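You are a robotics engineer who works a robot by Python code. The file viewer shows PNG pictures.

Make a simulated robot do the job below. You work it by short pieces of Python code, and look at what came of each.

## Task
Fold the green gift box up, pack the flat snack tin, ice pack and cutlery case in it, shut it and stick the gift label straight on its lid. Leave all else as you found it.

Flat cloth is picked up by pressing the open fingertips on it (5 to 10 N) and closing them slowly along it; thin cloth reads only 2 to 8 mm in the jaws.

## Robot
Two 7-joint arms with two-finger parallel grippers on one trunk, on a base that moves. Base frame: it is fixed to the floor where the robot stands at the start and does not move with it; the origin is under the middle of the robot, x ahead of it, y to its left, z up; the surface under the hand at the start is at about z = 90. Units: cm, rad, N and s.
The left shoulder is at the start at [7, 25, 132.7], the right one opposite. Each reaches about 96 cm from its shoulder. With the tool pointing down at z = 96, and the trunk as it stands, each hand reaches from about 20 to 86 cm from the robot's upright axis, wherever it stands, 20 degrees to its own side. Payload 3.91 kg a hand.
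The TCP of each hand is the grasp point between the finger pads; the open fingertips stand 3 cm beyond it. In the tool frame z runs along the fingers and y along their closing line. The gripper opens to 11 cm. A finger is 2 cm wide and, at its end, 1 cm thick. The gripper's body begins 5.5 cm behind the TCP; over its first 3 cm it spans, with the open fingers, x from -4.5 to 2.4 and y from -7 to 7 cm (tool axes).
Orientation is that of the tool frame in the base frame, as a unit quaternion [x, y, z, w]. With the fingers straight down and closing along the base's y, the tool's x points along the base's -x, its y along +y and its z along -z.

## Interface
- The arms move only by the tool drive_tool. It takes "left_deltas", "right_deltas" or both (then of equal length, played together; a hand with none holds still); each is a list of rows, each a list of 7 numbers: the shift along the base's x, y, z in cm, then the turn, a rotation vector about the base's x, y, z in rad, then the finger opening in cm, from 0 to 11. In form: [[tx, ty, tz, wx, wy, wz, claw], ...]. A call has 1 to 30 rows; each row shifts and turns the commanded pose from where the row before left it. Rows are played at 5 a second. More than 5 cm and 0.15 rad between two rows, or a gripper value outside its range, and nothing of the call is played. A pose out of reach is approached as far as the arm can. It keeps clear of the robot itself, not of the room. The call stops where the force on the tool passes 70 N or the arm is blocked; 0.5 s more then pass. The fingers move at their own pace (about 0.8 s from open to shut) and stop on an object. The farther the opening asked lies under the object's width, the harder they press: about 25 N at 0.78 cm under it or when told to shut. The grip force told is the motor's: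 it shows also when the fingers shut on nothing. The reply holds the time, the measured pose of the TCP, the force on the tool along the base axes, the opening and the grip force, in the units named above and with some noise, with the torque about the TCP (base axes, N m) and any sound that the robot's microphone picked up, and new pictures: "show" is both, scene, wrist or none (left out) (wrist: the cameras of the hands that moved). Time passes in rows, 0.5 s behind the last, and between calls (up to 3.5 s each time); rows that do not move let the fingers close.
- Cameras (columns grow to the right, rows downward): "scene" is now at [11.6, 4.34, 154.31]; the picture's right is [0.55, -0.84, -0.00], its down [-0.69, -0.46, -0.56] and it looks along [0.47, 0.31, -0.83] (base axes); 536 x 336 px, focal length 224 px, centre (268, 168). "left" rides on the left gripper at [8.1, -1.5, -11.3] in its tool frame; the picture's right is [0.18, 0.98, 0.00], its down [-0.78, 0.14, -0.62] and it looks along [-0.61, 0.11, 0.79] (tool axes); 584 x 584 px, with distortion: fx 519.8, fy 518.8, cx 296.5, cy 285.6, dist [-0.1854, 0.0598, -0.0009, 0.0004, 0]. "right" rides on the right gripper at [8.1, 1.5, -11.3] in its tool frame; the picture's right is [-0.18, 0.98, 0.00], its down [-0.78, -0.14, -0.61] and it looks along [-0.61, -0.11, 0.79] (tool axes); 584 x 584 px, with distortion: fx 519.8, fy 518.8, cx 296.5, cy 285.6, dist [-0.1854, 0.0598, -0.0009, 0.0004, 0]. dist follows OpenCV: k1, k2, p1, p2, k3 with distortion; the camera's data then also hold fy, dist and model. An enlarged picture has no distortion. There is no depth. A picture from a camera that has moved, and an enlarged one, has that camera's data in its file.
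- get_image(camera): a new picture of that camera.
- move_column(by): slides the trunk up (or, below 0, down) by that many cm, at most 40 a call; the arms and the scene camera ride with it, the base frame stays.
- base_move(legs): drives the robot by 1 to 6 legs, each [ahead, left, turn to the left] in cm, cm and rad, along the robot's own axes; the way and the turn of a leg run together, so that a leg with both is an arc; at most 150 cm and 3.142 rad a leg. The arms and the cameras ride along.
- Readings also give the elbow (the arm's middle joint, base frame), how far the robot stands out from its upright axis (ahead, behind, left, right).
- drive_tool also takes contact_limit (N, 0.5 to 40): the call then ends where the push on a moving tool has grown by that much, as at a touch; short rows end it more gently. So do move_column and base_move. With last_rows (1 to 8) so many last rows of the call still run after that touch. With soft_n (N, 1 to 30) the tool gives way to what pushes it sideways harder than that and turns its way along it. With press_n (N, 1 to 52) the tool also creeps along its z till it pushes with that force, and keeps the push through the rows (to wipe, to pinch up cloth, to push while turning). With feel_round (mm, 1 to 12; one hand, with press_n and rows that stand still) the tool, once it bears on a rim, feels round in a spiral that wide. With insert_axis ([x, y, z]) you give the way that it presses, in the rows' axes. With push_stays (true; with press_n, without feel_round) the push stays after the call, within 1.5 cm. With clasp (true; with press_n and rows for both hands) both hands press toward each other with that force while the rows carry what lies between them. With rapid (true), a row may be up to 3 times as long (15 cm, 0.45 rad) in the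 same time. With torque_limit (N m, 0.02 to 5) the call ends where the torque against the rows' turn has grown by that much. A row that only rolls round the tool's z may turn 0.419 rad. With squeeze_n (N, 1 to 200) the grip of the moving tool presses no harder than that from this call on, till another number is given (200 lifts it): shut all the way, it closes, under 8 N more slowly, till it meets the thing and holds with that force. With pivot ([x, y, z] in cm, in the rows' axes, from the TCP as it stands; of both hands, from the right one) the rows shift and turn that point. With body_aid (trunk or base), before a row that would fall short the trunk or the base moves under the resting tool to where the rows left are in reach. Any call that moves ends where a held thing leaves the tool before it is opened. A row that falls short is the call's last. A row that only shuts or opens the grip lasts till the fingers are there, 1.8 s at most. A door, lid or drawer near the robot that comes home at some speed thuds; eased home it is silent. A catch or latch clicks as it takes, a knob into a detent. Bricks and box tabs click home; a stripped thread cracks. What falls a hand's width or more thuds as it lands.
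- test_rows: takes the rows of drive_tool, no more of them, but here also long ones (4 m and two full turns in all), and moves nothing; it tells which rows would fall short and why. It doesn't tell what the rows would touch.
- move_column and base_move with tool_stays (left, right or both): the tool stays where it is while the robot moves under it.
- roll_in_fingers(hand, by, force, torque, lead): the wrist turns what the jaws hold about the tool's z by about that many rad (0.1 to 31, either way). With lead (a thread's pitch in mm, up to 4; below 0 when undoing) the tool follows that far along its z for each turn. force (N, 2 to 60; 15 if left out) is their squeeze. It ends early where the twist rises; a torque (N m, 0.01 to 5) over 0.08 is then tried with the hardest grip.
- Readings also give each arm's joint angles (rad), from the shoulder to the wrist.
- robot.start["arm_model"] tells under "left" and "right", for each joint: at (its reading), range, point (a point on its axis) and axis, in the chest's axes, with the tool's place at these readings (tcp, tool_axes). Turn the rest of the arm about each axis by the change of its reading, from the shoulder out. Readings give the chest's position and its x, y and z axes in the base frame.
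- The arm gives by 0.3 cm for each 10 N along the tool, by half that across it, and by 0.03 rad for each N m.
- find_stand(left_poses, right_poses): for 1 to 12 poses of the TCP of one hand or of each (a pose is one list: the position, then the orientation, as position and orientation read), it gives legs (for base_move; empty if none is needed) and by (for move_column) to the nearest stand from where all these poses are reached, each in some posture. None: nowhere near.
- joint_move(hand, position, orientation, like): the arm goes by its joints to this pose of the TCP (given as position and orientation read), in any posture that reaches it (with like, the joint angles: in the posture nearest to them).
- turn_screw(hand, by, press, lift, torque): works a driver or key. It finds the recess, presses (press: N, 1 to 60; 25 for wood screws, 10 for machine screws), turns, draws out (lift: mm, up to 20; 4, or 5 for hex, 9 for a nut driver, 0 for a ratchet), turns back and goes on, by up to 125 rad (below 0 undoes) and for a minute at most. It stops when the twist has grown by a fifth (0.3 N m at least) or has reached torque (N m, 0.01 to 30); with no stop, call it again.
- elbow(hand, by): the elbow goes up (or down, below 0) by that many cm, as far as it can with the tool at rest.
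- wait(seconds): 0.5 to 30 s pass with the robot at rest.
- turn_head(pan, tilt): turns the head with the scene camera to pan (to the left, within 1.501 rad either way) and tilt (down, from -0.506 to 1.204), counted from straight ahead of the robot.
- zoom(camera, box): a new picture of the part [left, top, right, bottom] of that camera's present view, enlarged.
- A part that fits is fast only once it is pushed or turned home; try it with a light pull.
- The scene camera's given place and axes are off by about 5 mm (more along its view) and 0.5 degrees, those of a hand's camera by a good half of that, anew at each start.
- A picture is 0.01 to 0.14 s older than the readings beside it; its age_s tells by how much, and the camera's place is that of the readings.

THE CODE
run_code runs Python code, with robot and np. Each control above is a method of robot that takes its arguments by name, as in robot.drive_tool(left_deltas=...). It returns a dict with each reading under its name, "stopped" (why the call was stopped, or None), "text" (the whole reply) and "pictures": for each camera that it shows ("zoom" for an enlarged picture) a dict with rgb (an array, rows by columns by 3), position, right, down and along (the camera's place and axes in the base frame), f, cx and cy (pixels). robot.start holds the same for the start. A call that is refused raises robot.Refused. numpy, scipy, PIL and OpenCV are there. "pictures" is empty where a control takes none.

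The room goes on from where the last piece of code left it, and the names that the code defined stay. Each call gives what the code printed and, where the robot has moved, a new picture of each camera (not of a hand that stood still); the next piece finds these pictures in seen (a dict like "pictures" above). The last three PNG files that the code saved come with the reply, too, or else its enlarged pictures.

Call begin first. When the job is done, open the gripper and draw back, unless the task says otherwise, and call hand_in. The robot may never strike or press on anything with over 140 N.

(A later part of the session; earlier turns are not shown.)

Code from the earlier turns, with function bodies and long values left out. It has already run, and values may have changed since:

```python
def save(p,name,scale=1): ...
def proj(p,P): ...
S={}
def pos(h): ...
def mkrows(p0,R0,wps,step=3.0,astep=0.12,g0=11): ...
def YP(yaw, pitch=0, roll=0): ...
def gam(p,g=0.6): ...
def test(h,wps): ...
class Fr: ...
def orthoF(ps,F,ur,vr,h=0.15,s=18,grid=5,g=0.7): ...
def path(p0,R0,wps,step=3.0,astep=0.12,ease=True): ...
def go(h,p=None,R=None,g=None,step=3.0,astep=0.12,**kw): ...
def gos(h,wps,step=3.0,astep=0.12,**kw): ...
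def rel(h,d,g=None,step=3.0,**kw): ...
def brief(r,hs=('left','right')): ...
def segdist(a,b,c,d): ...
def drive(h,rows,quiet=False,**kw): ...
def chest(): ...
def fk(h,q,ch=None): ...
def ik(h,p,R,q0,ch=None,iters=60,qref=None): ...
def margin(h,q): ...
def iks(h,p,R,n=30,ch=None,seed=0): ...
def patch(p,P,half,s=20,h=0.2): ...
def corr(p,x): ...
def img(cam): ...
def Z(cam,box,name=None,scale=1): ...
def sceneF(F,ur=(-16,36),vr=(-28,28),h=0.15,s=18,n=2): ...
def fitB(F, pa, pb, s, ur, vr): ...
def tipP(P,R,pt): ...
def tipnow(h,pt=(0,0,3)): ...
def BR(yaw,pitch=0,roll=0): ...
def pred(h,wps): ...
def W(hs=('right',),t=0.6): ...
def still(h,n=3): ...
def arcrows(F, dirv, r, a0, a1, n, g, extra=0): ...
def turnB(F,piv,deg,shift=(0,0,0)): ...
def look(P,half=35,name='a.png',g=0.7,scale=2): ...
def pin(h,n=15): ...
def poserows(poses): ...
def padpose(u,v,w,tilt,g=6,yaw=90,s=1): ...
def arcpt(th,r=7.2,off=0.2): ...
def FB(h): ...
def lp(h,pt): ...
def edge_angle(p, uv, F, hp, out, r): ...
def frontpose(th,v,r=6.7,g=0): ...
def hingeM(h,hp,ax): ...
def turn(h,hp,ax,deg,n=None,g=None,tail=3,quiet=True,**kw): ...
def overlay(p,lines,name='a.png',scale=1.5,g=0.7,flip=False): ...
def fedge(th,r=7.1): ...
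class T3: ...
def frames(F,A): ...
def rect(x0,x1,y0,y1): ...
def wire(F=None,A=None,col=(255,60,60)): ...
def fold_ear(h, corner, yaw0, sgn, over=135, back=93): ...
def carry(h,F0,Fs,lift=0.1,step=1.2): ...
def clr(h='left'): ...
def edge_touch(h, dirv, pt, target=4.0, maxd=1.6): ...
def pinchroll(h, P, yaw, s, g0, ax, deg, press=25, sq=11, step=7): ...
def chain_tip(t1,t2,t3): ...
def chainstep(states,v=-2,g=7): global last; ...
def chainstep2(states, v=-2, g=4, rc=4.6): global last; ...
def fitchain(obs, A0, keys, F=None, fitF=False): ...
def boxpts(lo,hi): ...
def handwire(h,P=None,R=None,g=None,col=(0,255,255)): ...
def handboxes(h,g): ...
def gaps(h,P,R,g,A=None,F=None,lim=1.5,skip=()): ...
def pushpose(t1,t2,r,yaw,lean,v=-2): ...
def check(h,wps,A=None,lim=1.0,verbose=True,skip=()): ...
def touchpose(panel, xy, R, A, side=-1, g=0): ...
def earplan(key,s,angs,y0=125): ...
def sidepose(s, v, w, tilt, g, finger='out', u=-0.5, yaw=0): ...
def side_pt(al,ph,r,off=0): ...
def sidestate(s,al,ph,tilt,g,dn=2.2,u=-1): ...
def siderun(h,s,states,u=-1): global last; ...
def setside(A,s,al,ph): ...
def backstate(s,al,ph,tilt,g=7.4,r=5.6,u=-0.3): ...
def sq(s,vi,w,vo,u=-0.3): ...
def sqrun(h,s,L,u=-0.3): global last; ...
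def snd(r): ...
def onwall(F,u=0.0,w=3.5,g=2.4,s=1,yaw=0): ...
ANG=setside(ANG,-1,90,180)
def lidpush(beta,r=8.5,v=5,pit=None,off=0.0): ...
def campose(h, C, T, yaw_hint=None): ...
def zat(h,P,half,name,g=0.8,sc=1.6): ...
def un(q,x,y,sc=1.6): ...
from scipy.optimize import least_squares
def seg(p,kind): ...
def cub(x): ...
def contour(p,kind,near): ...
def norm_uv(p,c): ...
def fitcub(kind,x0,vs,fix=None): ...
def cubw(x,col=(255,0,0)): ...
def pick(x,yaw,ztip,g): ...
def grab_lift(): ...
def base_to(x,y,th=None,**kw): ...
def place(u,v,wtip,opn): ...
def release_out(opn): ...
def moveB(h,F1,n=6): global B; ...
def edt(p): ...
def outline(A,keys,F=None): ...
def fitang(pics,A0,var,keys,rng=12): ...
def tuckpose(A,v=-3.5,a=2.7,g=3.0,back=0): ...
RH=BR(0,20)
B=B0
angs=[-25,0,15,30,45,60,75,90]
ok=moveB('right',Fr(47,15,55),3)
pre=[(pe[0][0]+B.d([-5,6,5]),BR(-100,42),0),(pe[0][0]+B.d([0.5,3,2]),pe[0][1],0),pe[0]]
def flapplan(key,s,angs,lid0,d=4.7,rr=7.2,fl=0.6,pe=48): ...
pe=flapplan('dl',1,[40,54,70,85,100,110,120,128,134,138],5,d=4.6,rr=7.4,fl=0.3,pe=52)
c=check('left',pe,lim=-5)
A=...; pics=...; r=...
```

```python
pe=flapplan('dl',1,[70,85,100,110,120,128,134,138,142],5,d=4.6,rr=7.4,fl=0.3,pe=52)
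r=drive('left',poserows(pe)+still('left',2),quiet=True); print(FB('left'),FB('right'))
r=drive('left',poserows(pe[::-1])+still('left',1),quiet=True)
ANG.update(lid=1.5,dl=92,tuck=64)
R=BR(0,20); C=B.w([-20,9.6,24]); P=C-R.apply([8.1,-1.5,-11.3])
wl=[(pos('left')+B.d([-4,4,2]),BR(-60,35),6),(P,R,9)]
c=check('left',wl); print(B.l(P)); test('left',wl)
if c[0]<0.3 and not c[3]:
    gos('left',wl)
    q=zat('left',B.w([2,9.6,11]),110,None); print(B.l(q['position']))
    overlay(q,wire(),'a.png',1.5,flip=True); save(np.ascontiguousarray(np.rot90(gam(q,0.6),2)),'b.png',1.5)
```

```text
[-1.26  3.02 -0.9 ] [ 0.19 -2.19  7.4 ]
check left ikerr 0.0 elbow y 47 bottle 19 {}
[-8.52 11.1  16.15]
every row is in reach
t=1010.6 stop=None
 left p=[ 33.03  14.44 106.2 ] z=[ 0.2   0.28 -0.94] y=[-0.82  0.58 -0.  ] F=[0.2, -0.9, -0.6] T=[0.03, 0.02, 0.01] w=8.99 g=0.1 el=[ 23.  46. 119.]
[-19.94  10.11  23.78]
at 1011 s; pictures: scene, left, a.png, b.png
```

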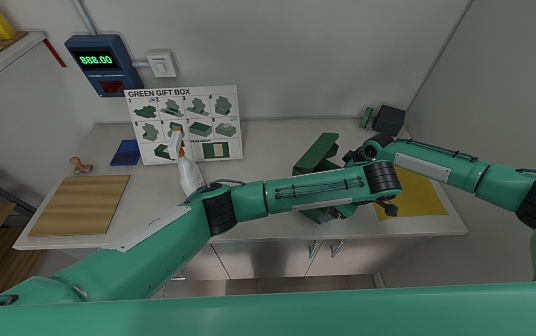

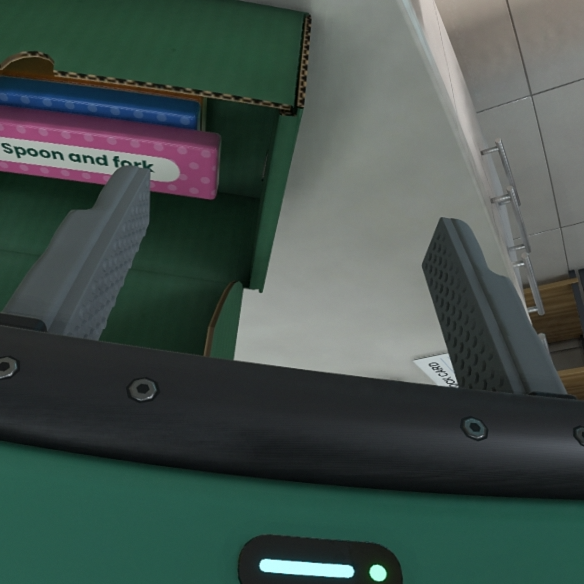

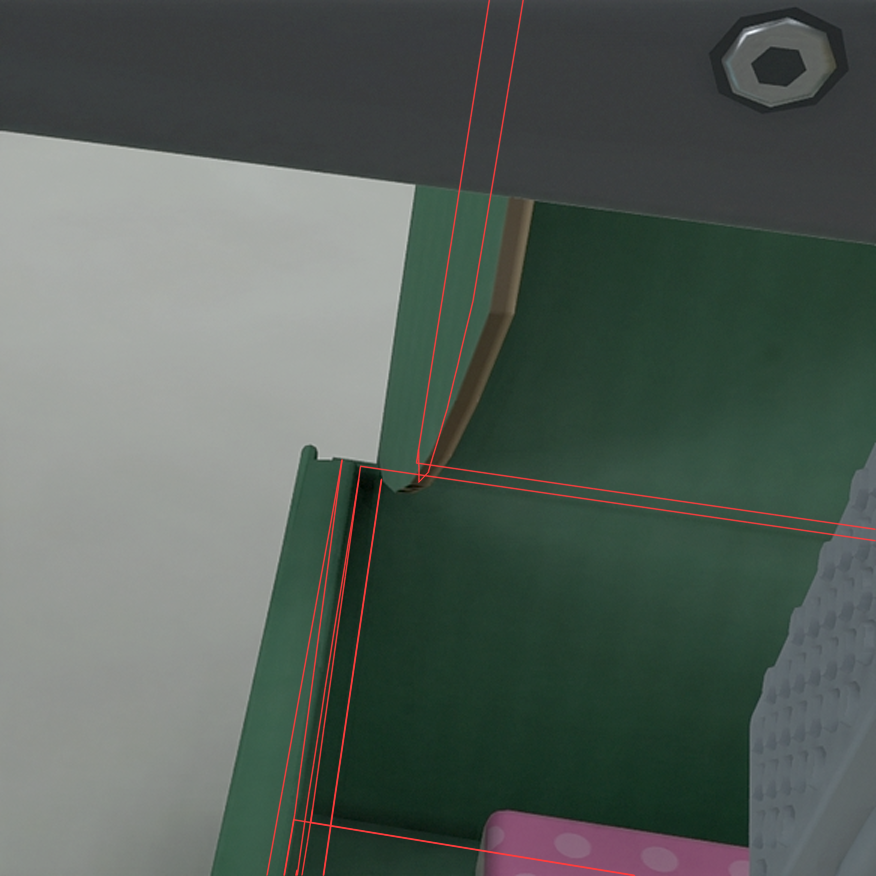

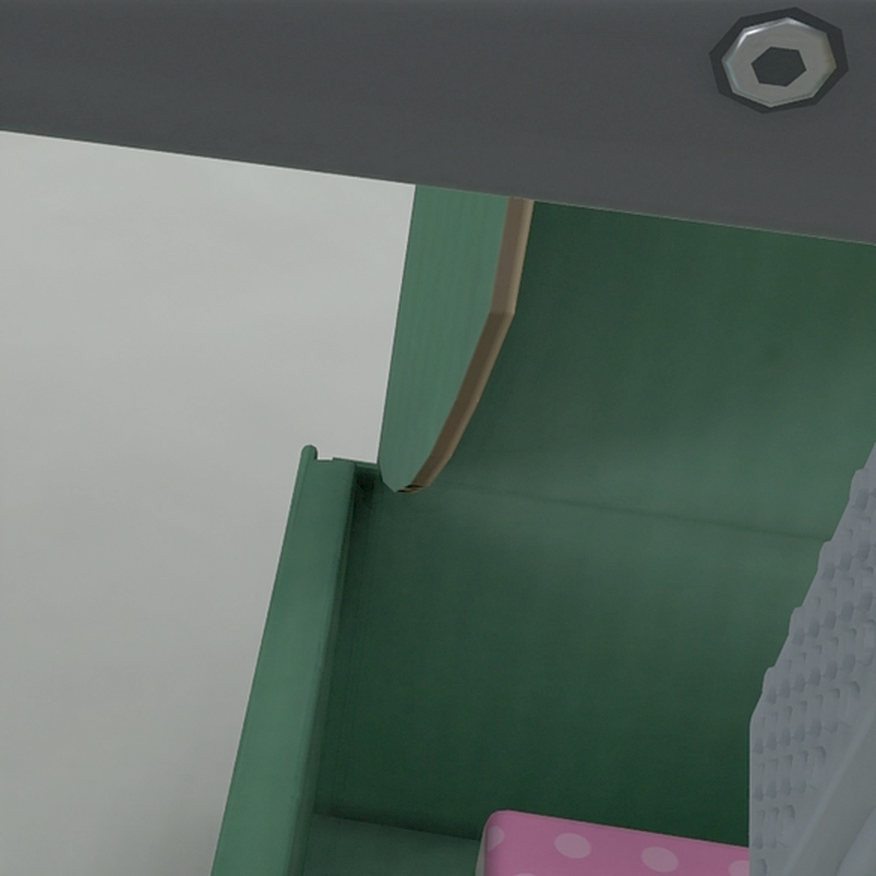

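```python
ANG.update(dl=98)
gos('left',[(B.w([-6,22,22]),BR(-50,15),8)],quiet=True)
drive('right',[[0,0,0.35,0,0,0,0]]+[[0]*6+[2.6]]*3,squeeze_n=200,quiet=True)
R=BR(0,25); C=B.w([-21,-9.4,23]); P=C-R.apply([8.1,1.5,-11.3])
wr=[(pos('right')+B.d([-2.6,0,7]),RH,2.6),(P,R,9)]
c=check('right',wr); print(B.l(P)); test('right',wr)
if c[0]<0.3 and c[1]>-31:
    gos('right',wr,step=2)
    q=zat('right',B.w([2,-9.6,11]),110,None); print(B.l(q['position']))
    overlay(q,wire(),'a.png',1.5,flip=True)
overlay(look(B.w([3,0,12]),65,None),wire(),'z2.png',2);
```

```text
check right ikerr 0.0 elbow y -25 bottle 58 {'tip-1/fr': 1.0, 'fin-1/fr': 1.0, 'tip-1/sr': 0.7, 'fin-1/sr': 0.7, 'tip1/sr2': 0.8, 'fin1/sr2': 0.9}
[ -8.88 -10.9   16.18]
every row is in reach
t=1016.0 stop=None
 right p=[ 50.73   1.34 106.37] z=[ 0.24  0.35 -0.91] y=[-0.82  0.57 -0.  ] F=[0.6, 0.5, 0.9] T=[-0.01, 0.01, -0.01] w=9.01 g=0.0 el=[ 17. -26. 132.]
[-20.89  -9.35  22.99]
at 1016 s; pictures: scene, right, left, a.png, z2.png
```

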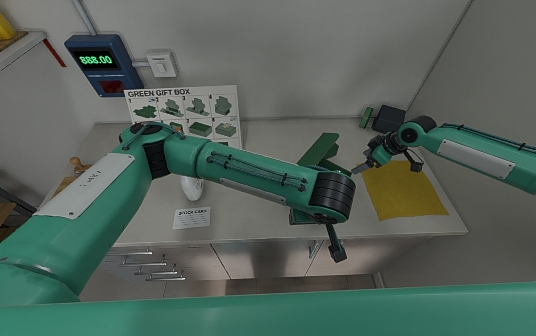

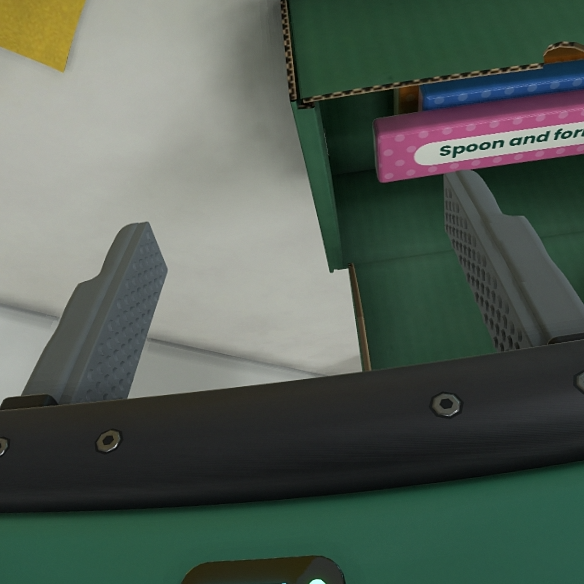

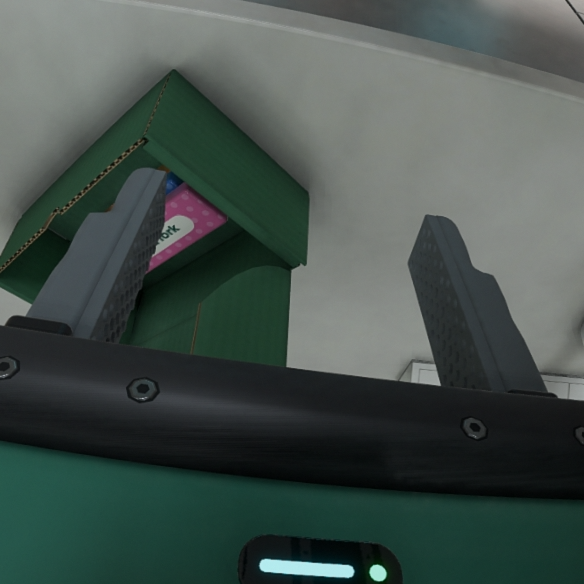

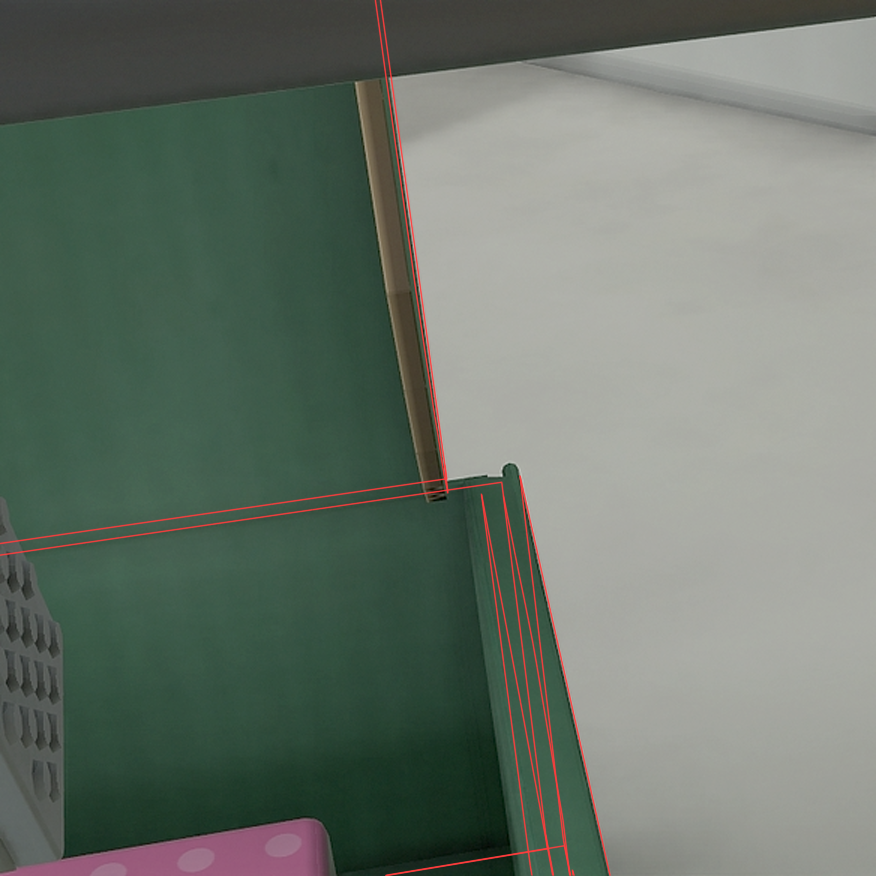

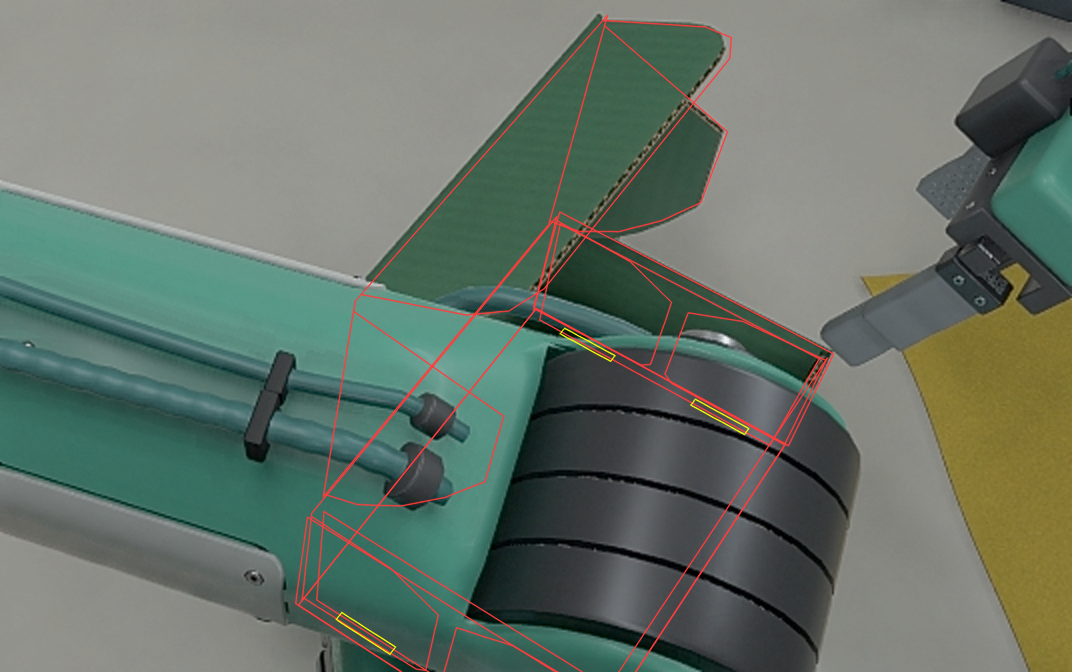

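```python
B=turnB(B,[0,0,0],0,[0.05,0.25,0]); ANG.update(back=89.5,lid=0.5,tuck=64,dr=91)
def vpose(al,th,a1=3.8,a2=3.8,v=0.0,gap=0.0,back=0.0):
    A=dict(ANG); A['lid']=al+90-A['back']; A['tuck']=th; f=frames(B,A)
    P1=B.l(f['tuck']([a1,v,-0.15])); P2=B.l(f['lid']([13.4-a2,v,-0.15])); d=P2-P1; g=np.linalg.norm(d)
    lean=np.degrees(np.arctan2(d[2],d[0]))   # >0: fingers point to the back (+u)
    R=BR(-90,0,lean)
    return (tipP(B.w((P1+P2)/2),R,(0,0,3+back)),R,float(g+gap)),A
ST=[(0,64),(8,70),(16,77),(24,85),(32,93),(40,101),(46,107),(52,110),(57,110),(61,110),(65,109.5),(70,108)]
for s in ST:
    p,A=vpose(*s); f=frames(B,A)
    print(s,'g %.2f'%p[2],'z',np.round(B.R.inv().apply(p[1].apply([0,0,1])),2),'tip',B.l(f['tuck']([6.6,0,0]))[[0,2]],{k:v for k,v in gaps('left',*p,A=A,lim=1.0).items() if k.split('/')[1] not in('tuck','lid') or k[:3] not in('tip','fin')})
ps=[vpose(*s)[0] for s in ST]
pre=[(B.w([0,18,30]),BR(-80,5,-10),7.6),vpose(0,64,gap=1,back=6)[0],vpose(0,64,gap=1,back=0.6)[0]]
check('left',pre); check('left',pre+ps,lim=-5); pred('left',pre+ps[::4]+ps[-1:]); test('left',pre+ps)
vw=campose('right',B.w([-20,-24,17]),B.w([-6,-5,9])); check('right',[vw]); test('right',[vw]); print(B.l(vw[0]))
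```

```text
(0, 64) g 6.60 z [-0.85  0.   -0.53] tip [ 0.98 23.94] {}
(8, 70) g 6.40 z [-0.73 -0.   -0.68] tip [-1.41 22.29] {}
(16, 77) g 6.13 z [-0.58  0.   -0.81] tip [-3.37 20.19] {}
(24, 85) g 5.81 z [-0.4   0.   -0.92] tip [-4.78 17.74] {}
(32, 93) g 5.45 z [-0.2  -0.   -0.98] tip [-5.59 15.23] {}
(40, 101) g 5.07 z [ 0.01  0.   -1.  ] tip [-5.85 12.79] {}
(46, 107) g 4.76 z [ 0.17 -0.   -0.99] tip [-5.72 11.08] {}
(52, 110) g 4.60 z [ 0.29 -0.   -0.96] tip [-5.68  9.62] {}
(57, 110) g 4.60 z [ 0.37 -0.   -0.93] tip [-5.81  8.52] {}
(61, 110) g 4.60 z [ 0.44  0.   -0.9 ] tip [-5.84  7.63] {}
(65, 109.5) g 4.63 z [ 0.5  -0.   -0.87] tip [-5.86  6.74] {}
(70, 108) g 4.71 z [ 0.56 -0.   -0.83] tip [-5.91  5.64] {'tip-1/front': 0.3}
check left ikerr 0.0 elbow y 55 bottle 15 {'tip1/lid': 0.8, 'tip-1/tuck': 0.8}
check left ikerr 14.8 elbow y 44 bottle 15 {}
 pred left err 0.00 q [ 1.37  0.21 -1.45  1.9   1.4  -1.51  1.15] elbow [ 31.  66. 134.] wrist [ 32.  29. 139.] bottle 24.4
 pred left err 0.00 q [ 1.21 -0.06 -1.14  0.58  2.01 -1.62 -0.11] elbow [ 30.  55. 128.] wrist [ 63.  39. 125.] bottle 17.9
 pred left err 0.00 q [ 1.15 -0.08 -1.16  0.66  1.99 -1.54 -0.08] elbow [ 30.  55. 126.] wrist [ 61.  35. 122.] bottle 18.6
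 pred left err 0.00 q [ 1.14 -0.08 -1.16  0.67  1.98 -1.53 -0.07] elbow [ 29.  54. 126.] wrist [ 61.  35. 122.] bottle 18.8
 pred left err 0.00 q [ 1.32 -0.19 -1.57  1.    1.51 -1.38  0.48] elbow [ 31.  50. 132.] wrist [ 49.  18. 128.] bottle 25.9
 pred left err 6.28 q [ 1.06 -0.37 -1.4   0.93  0.66 -1.79  0.62] elbow [ 26.  43. 124.] wrist [ 41.   9. 122.] bottle 30.7
 pred left err 10.45 q [ 1.08 -0.37 -1.6   0.94  0.66 -1.83  0.74] elbow [ 26.  43. 124.] wrist [ 38.   9. 118.] bottle 30.7
left hand would fall short: row 11, 12, 13, 14, 15 (row 11: joint 2 at its end (1 is at the shoulder); short by 0.4 cm and 0.035 rad; no clear posture reaches the last pose from here; it does with the base 0.0 cm ahead and -10.0 to the left; it does with the tool turned by [-0.244, -0.349, -0.297] rad about the base axes; with body_aid the robot looks for a place from which the rows are in reach)
check right ikerr 0.0 elbow y -25 bottle 62 {}
every row is in reach
[-10.57 -13.73  15.89]
at 1016 s; pictures: scene
```

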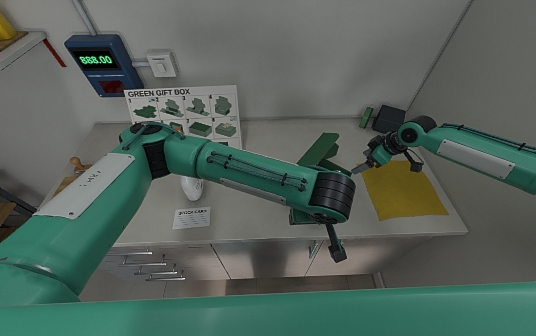

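```python
def vpose(al,th,a1=3.8,a2=3.8,v=0.0,gap=0.0,back=0.0):
    A=dict(ANG); A['lid']=al+90-A['back']; A['tuck']=th; f=frames(B,A)
    P1=B.l(f['tuck']([a1,v,-0.15])); P2=B.l(f['lid']([13.4-a2,v,-0.15])); d=P2-P1; g=np.linalg.norm(d)
    lean=np.degrees(np.arctan2(d[2],d[0]))   # >0: fingers point to the back (+u)
    R=BR(90,0,-lean)
    return (tipP(B.w((P1+P2)/2),R,(0,0,3+back)),R,float(g+gap)),A
B0=B
for F in (Fr(45,26,-25),Fr(44,26,-35)):
    B=F; print(F.o,F.deg)
    ps=[vpose(*s)[0] for s in ST]
    pre=[(B.w([0,-18,30]),BR(80,5,10),7.6),vpose(0,64,gap=1,back=6)[0],vpose(0,64,gap=1,back=0.6)[0]]
    pred('right',pre+ps[::4]+ps[-1:]); test('right',pre+ps)
B=B0
```

```text
[45. 26. 90.] -25
 pred right err 0.00 q [ 1.33  1.05 -1.36  2.07  1.63 -1.52  0.12] elbow [ 20. -25. 137.] wrist [ 39.   6. 139.] bottle 61.2
 pred right err 1.22 q [ 1.49  0.16 -2.24  0.45  2.83 -1.98 -0.82] elbow [ 36.   5. 137.] wrist [ 70.  14. 125.] bottle 54.4
 pred right err 0.00 q [ 1.51  0.22 -2.24  0.69  2.83 -1.82 -0.78] elbow [ 36.   3. 138.] wrist [ 67.  16. 122.] bottle 51.3
 pred right err 0.00 q [ 1.51  0.23 -2.24  0.72  2.83 -1.79 -0.77] elbow [ 36.   2. 138.] wrist [ 67.  16. 122.] bottle 50.9
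 pred right err 0.00 q [ 1.95  0.21 -2.53  1.61  2.36 -0.78 -0.27] elbow [ 34.   3. 154.] wrist [ 48.  24. 128.] bottle 40.1
 pred right err 0.00 q [ 1.91  0.02 -2.53  1.88  1.28 -0.84  0.88] elbow [ 35.  10. 153.] wrist [ 35.  31. 123.] bottle 35.3
 pred right err 0.00 q [ 1.8  -0.06 -2.53  1.88  1.05 -1.08  1.12] elbow [ 35.  13. 149.] wrist [ 30.  33. 118.] bottle 35.0
right hand would fall short: row 2 (row 2: joint 6 at its end (1 is at the shoulder); short by 0.7 cm and 0.035 rad; the last pose is in reach with the trunk moved by -5.0 cm; with body_aid the robot looks for a place from which the rows are in reach)
[44. 26. 90.] -35
 pred right err 0.00 q [ 1.31  1.08 -1.35  2.21  1.59 -1.49  0.4 ] elbow [ 19. -26. 136.] wrist [ 35.   8. 139.] bottle 60.8
 pred right err 0.00 q [ 1.26  0.39 -1.33  0.75  2.18 -1.94 -0.42] elbow [ 34.  -4. 130.] wrist [ 68.   9. 125.] bottle 57.7
 pred right err 0.00 q [ 1.19  0.44 -1.33  0.94  2.18 -1.82 -0.34] elbow [ 32.  -6. 128.] wrist [ 64.  12. 122.] bottle 53.7
 pred right err 0.00 q [ 1.18  0.45 -1.33  0.96  2.18 -1.81 -0.34] elbow [ 32.  -6. 128.] wrist [ 64.  12. 122.] bottle 53.3
 pred right err 0.00 q [ 1.32  0.55 -1.57  1.66  1.54 -1.41  0.22] elbow [ 32. -10. 133.] wrist [ 47.  24. 128.] bottle 40.6
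 pred right err 0.00 q [ 1.36  0.37 -1.84  1.85  0.97 -1.55  0.7 ] elbow [ 34.  -3. 133.] wrist [ 35.  33. 123.] bottle 33.7
 pred right err 0.00 q [ 1.33  0.27 -1.95  1.83  0.8  -1.66  0.84] elbow [ 35.   1. 131.] wrist [ 31.  35. 118.] bottle 32.7
every row is in reach
at 1016 s; pictures: scene
```

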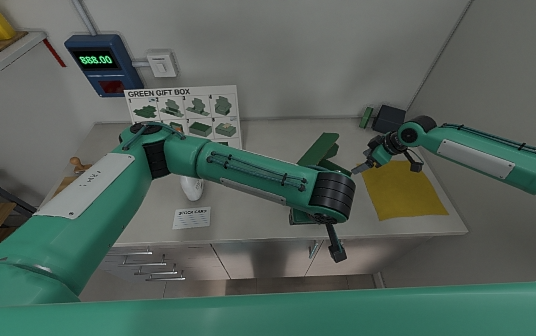

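```python
wl=[(np.array([27,40,120.]),YP(0,10),8),(np.array([24,56,120.]),YP(-10,15),8)]
c=check('left',wl); r=gos('left',wl,quiet=True); print(clr())
PH=tipP(B.w([-3.4,-10.45,3.6]),RH,(0,0,3))
r=gos('right',[(PH+[0,0,7]+B.d([-2,0,0]),RH,2.6)],quiet=True); r=gos('right',[(PH,RH,2.6)],step=1.5,quiet=True); print(FB('right'))
r=drive('right',[[0]*7]*4,squeeze_n=25); print(lp('right',(0,0,3)),FB('right'))
if 0.7<S['right_grip_width']<1.1:
    ok=moveB('right',Fr(44.5,26,-38),12)
    drive('right',[[0,0,0.2,0,0,0,0]]+[[0]*6+[2.6]]*3,squeeze_n=200,quiet=True)
    r=gos('right',[(pos('right')+B.d([-2.6,0,7]),BR(0,20),2.6),(B.w([-6,-19,21]),BR(50,15),7.6)],step=2)
pics=[look(B.w([2,0,12]),65,None),img('right')]
overlay(pics[0],wire(),'z2.png',2); overlay(pics[1],wire(),'a.png',1.4,flip=True);
```

```text
check left ikerr 2.5 elbow y 60 bottle 20 {}
t=1019.2 stop=None
 left p=[ 24.66  53.34 119.97] z=[ 0.23 -0.03 -0.97] y=[0.14 0.99 0.  ] F=[-0.4, -0.9, 0.3] T=[0.0, -0.02, 0.04] w=7.98 g=0.0 el=[ 14.  91. 137.]
  | left hand out of reach, approached as far as the arm can: row 13 (row 13: joint 4 at its end (1 is at the shoulder); short by 1.7 cm and 0.017 rad)
(33.4, 21.6)
[ 0.11 -1.02  0.2 ]
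t=1023.6 stop=None
 right p=[52.6   5.91 96.53] z=[ 0.24  0.24 -0.94] y=[-0.71  0.71 -0.  ] F=[0.4, 0.1, 0.4] T=[0.03, 0.0, -0.07] w=0.87 g=25.5 el=[ 21. -21. 127.]
[ -3.27 -10.24   3.71] [ 0.31 -0.27  0.4 ]
check right ikerr 0.0 elbow y -21 bottle 40 {}
t=1035.2 stop=None
 right p=[34.79 20.67 96.43] z=[ 0.23 -0.26 -0.94] y=[ 0.74  0.67 -0.  ] F=[0.6, 0.1, -0.6] T=[-0.02, -0.06, 0.07] w=0.87 g=25.0 el=[ 20. -10. 114.]
[-2.35 -2.35  4.  ]
t=1040.1 stop=None
 right p=[ 28.17  14.66 110.99] z=[ 0.25  0.06 -0.97] y=[-0.21  0.98  0.01] F=[0.3, -0.3, -0.9] T=[0.02, 0.0, 0.02] w=7.60 g=0.0 el=[ 18. -23. 127.]
at 1040 s; pictures: scene, right, left, z2.png, a.png
```

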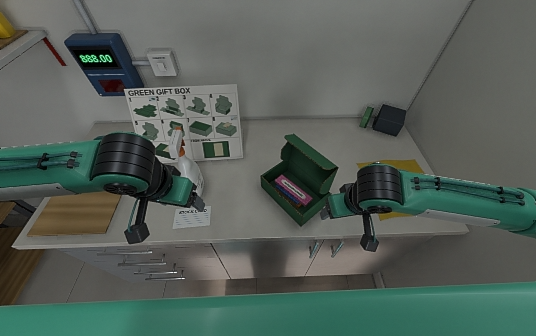

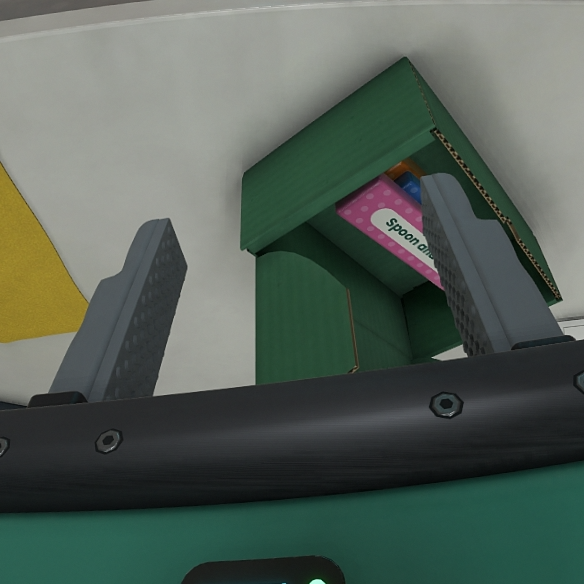

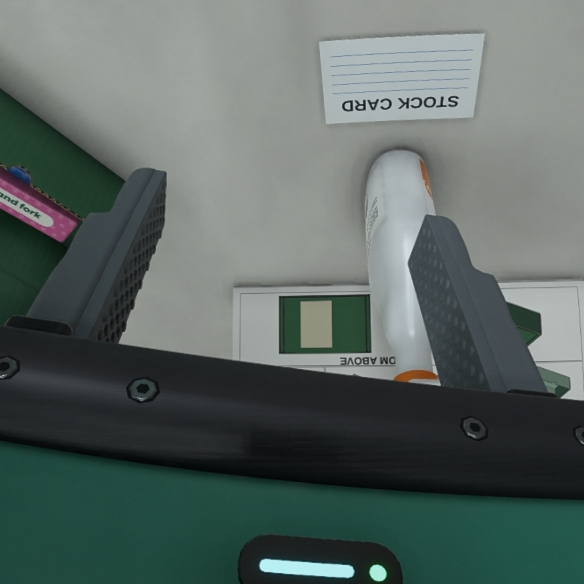

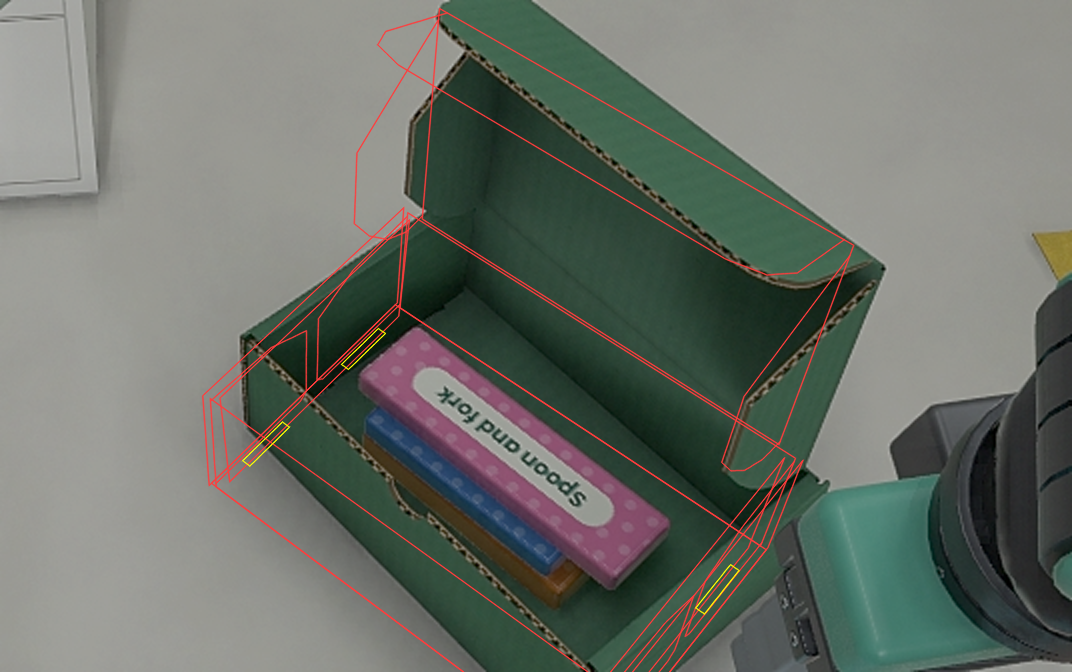

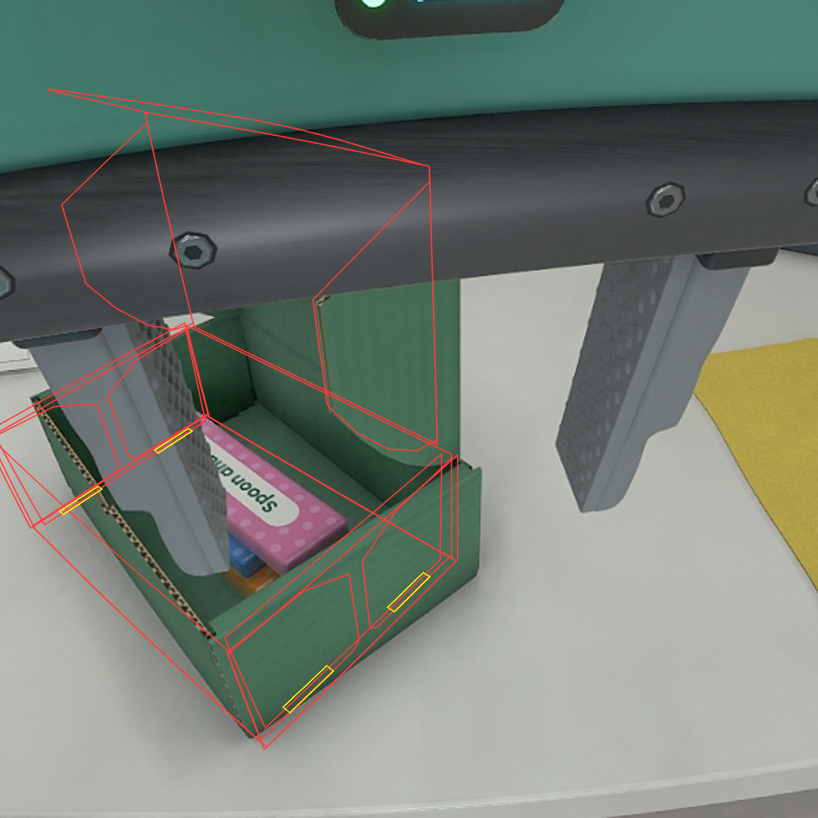

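```python
def un2(q,x,y,sc): 
    n=q['rgb'].shape; return (q,n[1]-1-x/sc,n[0]-1-y/sc)
def fitB(obs,F0):
    def res(x):
        F=Fr(*x); return np.concatenate([(proj(p,F.w(P))[0]-[u,v])/(p['f']/np.linalg.norm(F.w(P)-p['position'])) for P,(p,u,v) in obs])
    s=least_squares(res,[F0.o[0],F0.o[1],F0.deg]); print(s.x,np.round(s.fun,2)); return Fr(*s.x)
obs=[([-7.0,10.9,7.6],(pics[0],241/2,337/2)),([-7.0,10.9,0.1],(pics[0],243/2,428/2)),([7.0,-10.9,7.6],(pics[0],830/2,483/2)),
     ([-7.0,-10.9,0.1],un2(pics[1],250,738,1.4)),([7.0,-10.9,0.1],un2(pics[1],478,575,1.4)),([7.0,-10.9,7.6],un2(pics[1],481,469,1.4)),([-7.0,10.9,7.6],un2(pics[1],31,401,1.4))]
B=fitB(obs,B)
A=fitang(pics,ANG,['lid','tuck'],['lid','tuck','dr'],6); ANG.update(lid=A['lid'],tuck=A['tuck'])
overlay(pics[0],wire(),'z2.png',2)
ST[0]=(ANG['lid']-0.5,ANG['tuck'])
ps=[vpose(*s)[0] for s in ST]
pre=[(B.w([0,-18,30]),BR(80,5,10),7.6),vpose(*ST[0],gap=1,back=6)[0],vpose(*ST[0],gap=1,back=0.6)[0]]
check('right',pre); pred('right',pre+ps[::4]+ps[-1:]); test('right',pre+ps)
```

```text
[ 45.48  24.73 -47.18] [ 0.   -0.02  0.09  0.09  0.04 -0.04 -0.05 -0.13  0.05 -0.    0.04  0.03  0.1   0.26]
{'lid': np.float64(0.8), 'tuck': np.float64(66.7)} 0.218
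check right ikerr 0.0 elbow y -23 bottle 44 {'tip-1/lid': 0.8, 'tip1/tuck': 0.8}
 pred right err 0.00 q [ 1.12  1.04 -1.13  2.26  1.51 -1.58  0.66] elbow [ 19. -25. 132.] wrist [ 33.   9. 139.] bottle 60.3
 pred right err 0.00 q [ 1.14  0.53 -1.08  0.95  2.07 -1.84 -0.21] elbow [ 30.  -9. 127.] wrist [ 65.   4. 125.] bottle 62.1
 pred right err 0.00 q [ 1.06  0.54 -1.09  1.08  2.06 -1.74 -0.16] elbow [ 29. -10. 125.] wrist [ 62.   7. 122.] bottle 57.8
 pred right err 0.00 q [ 1.05  0.54 -1.09  1.1   2.06 -1.73 -0.15] elbow [ 29. -10. 124.] wrist [ 61.   7. 122.] bottle 57.4
 pred right err 0.00 q [ 1.18  0.57 -1.36  1.65  1.43 -1.51  0.36] elbow [ 30. -10. 128.] wrist [ 48.  22. 128.] bottle 42.4
 pred right err 0.00 q [ 1.23  0.38 -1.65  1.76  0.94 -1.7   0.74] elbow [ 33.  -3. 128.] wrist [ 38.  33. 123.] bottle 32.1
 pred right err 0.00 q [ 1.22  0.28 -1.77  1.71  0.79 -1.79  0.85] elbow [ 33.   1. 127.] wrist [ 34.  37. 118.] bottle 29.6
every row is in reach
at 1040 s; pictures: scene, z2.png
```

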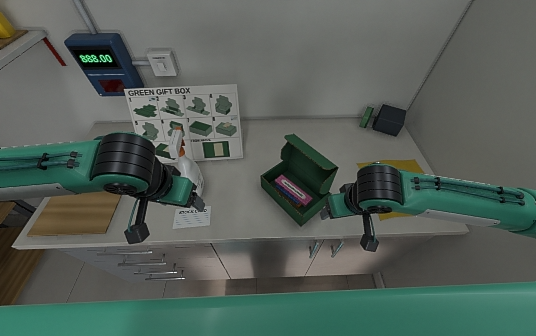

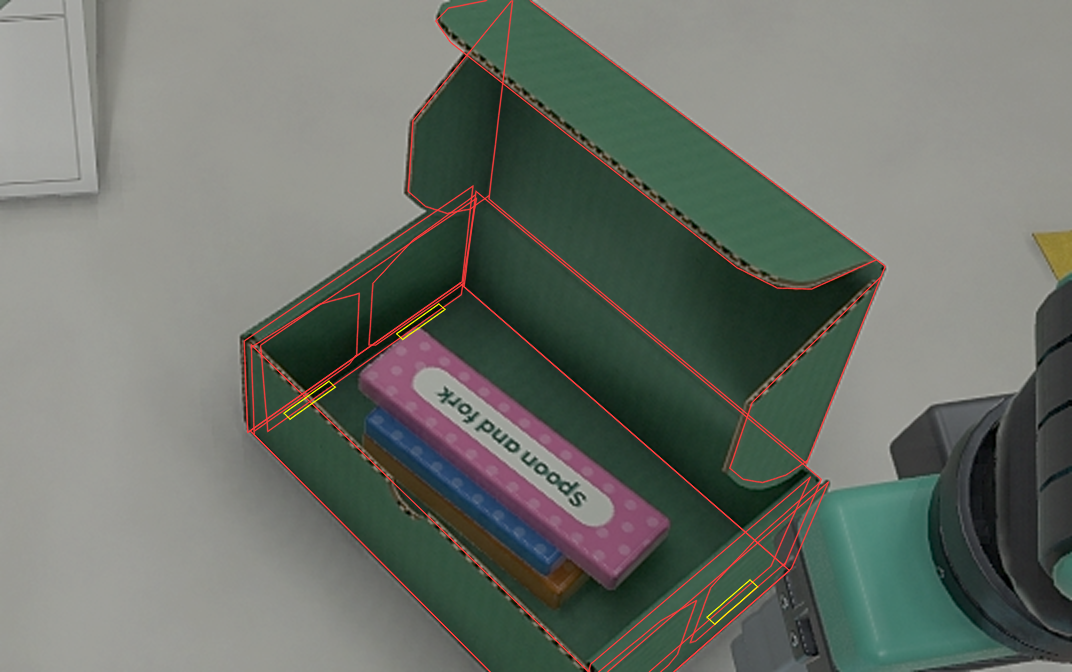

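```python
ST=[(0.5,66),(8,71),(16,78),(24,85),(32,93),(40,101),(46,107),(52,110),(57,110),(61,110),(65,109.5),(70,108)]
ps=[vpose(*s)[0] for s in ST]
r=gos('right',pre[:2])
if not r['bad']:
    r=gos('right',pre[2:],step=1.0)
overlay(img('right'),wire(),'a.png',1.4,flip=True); overlay(look(B.w([2,0,15]),60,None),wire(),'z2.png',2);
```

```text
t=1043.3 stop=None
 right p=[ 54.12  15.31 115.02] z=[-0.57  0.61 -0.56] y=[-0.38  0.41  0.83] F=[-0.5, 0.8, 0.1] T=[-0.02, 0.02, 0.0] w=7.53 g=0.0 el=[ 30. -10. 127.]
t=1045.2 stop=None
 right p=[ 51.17  18.87 111.8 ] z=[-0.57  0.61 -0.56] y=[-0.38  0.41  0.83] F=[-0.4, 0.1, 0.1] T=[0.03, 0.01, 0.02] w=7.53 g=0.0 el=[ 28. -10. 125.]
at 1045 s; pictures: scene, right, a.png, z2.png
```

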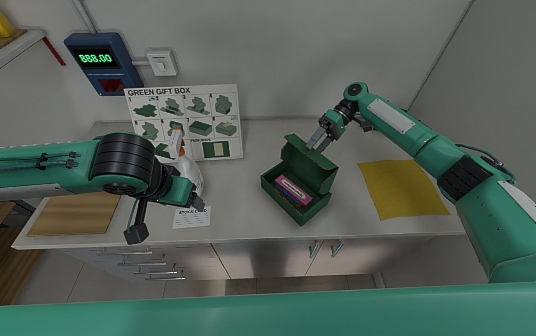

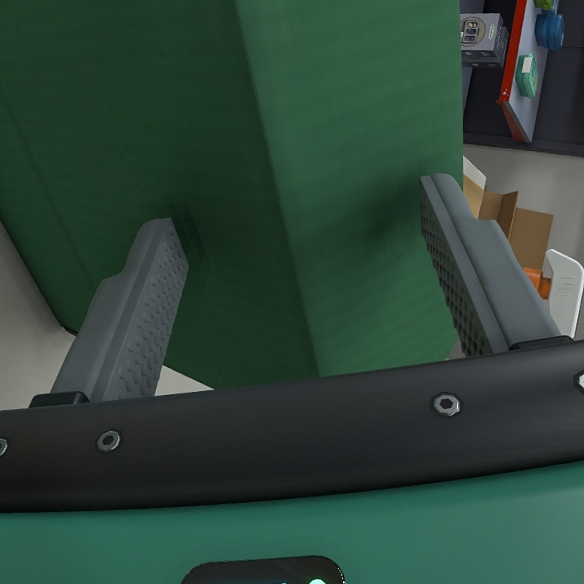

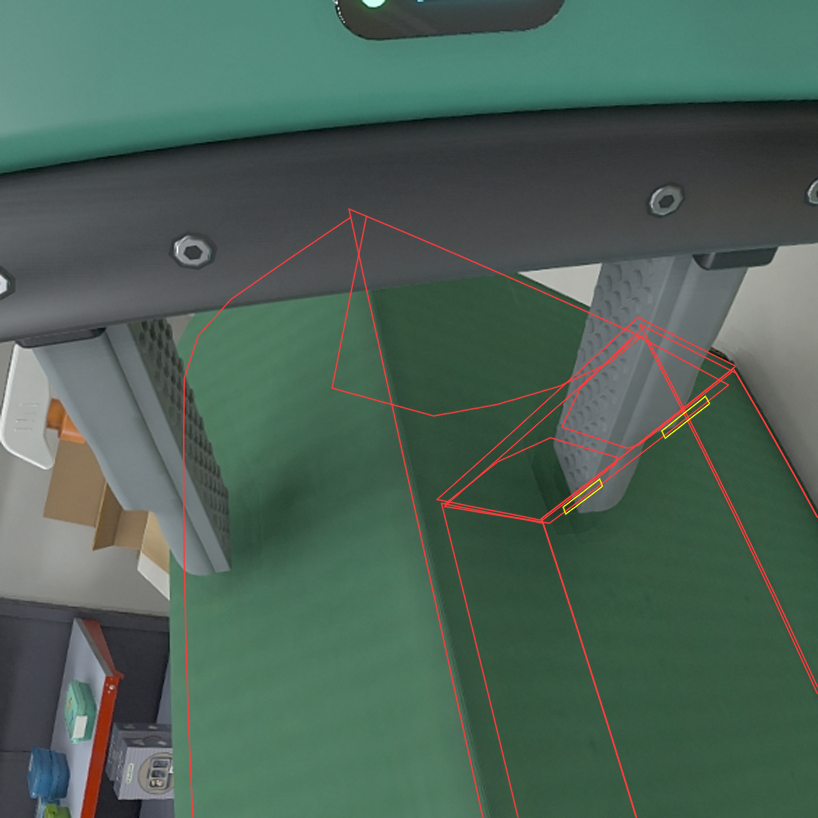

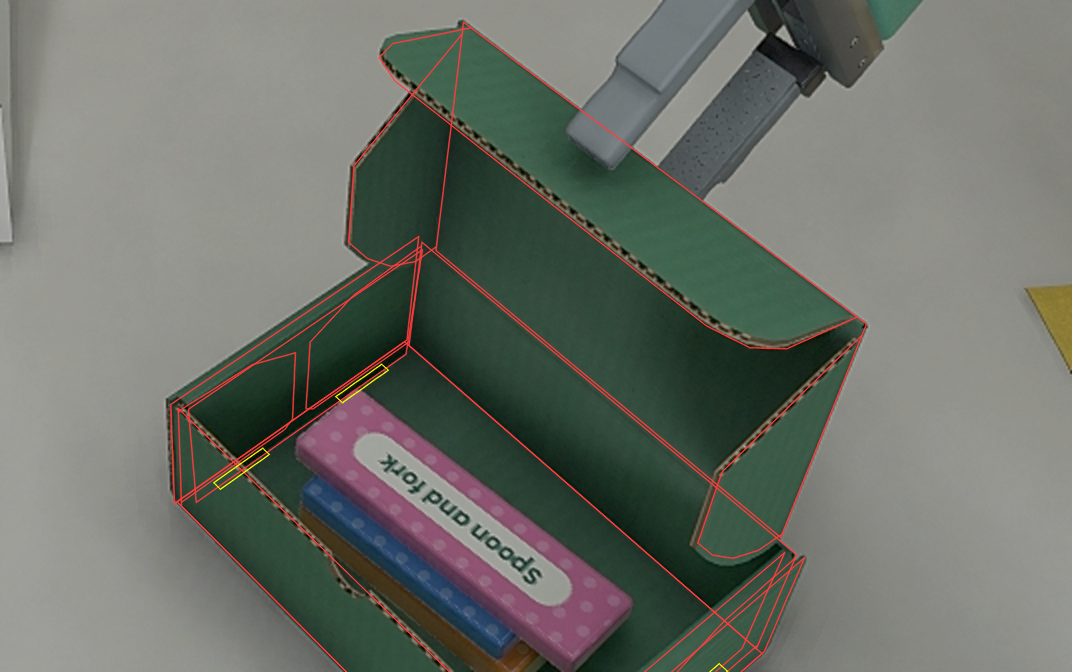

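```python
from scipy.optimize import brentq
gs=[6.53,6.2,5.87,5.54,5.21,4.88,4.55]; als=[0.5,10,19,27,34,40,46]
ST=[(a,brentq(lambda t:vpose(a,t)[0][2]-g,50,130)) for a,g in zip(als,gs)]; print(np.round(ST,1))
ps=[vpose(*s)[0] for s in ST]
r=go('right',*ps[0],step=0.4,quiet=True); print(FB('right'),S['right_grip_width'],S['right_grasp_force'])
ims=[]
for i in range(1,7):
    rows=mkrows(ps[i-1][0],ps[i-1][1],[ps[i]],0.9,0.05)
    g0,g1=ps[i-1][2],ps[i][2]
    for k,rw in enumerate(rows): rw[6]=g0 if k<len(rows)//2-1 else g1
    r=drive('right',rows+[[0]*6+[g1]],quiet=True); print(np.round(ST[i]),FB('right'),S['right_grip_width'],S['right_grasp_force'])
    A=vpose(*ST[i])[1]
    if i in(3,6): ims.append(overlay(img('right'),wire(A=A),None,1.2,flip=True))
    if r['bad'] or np.linalg.norm(FB('right'))>9: break
save(np.hstack(ims),'a.png'); overlay(look(B.w([-2,0,10]),55,None),wire(A=A),'z2.png',2);
```

```text
[[  0.5  66.2]
 [ 10.   75.3]
 [ 19.   83.5]
 [ 27.   91. ]
 [ 34.   98.1]
 [ 40.  104.7]
 [ 46.  111. ]]
[ 0.21 -0.06 -0.3 ] 6.52 0.1
[10. 75.] [ 0.29 -0.13  0.3 ] 6.23 0.3
[19. 83.] [-0.17 -1.07  1.8 ] 5.87 0.3
[27. 91.] [-0.84 -0.17  1.8 ] 5.59 1.2
[34. 98.] [-1.02 -1.1   2.1 ] 5.22 1.1
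[ 40. 105.] [-1.06  0.03  4.2 ] 4.98 1.7
[ 46. 111.] [-1.64  0.43  3.9 ] 4.65 2.8
at 1054 s; pictures: scene, right, a.png, z2.png
```

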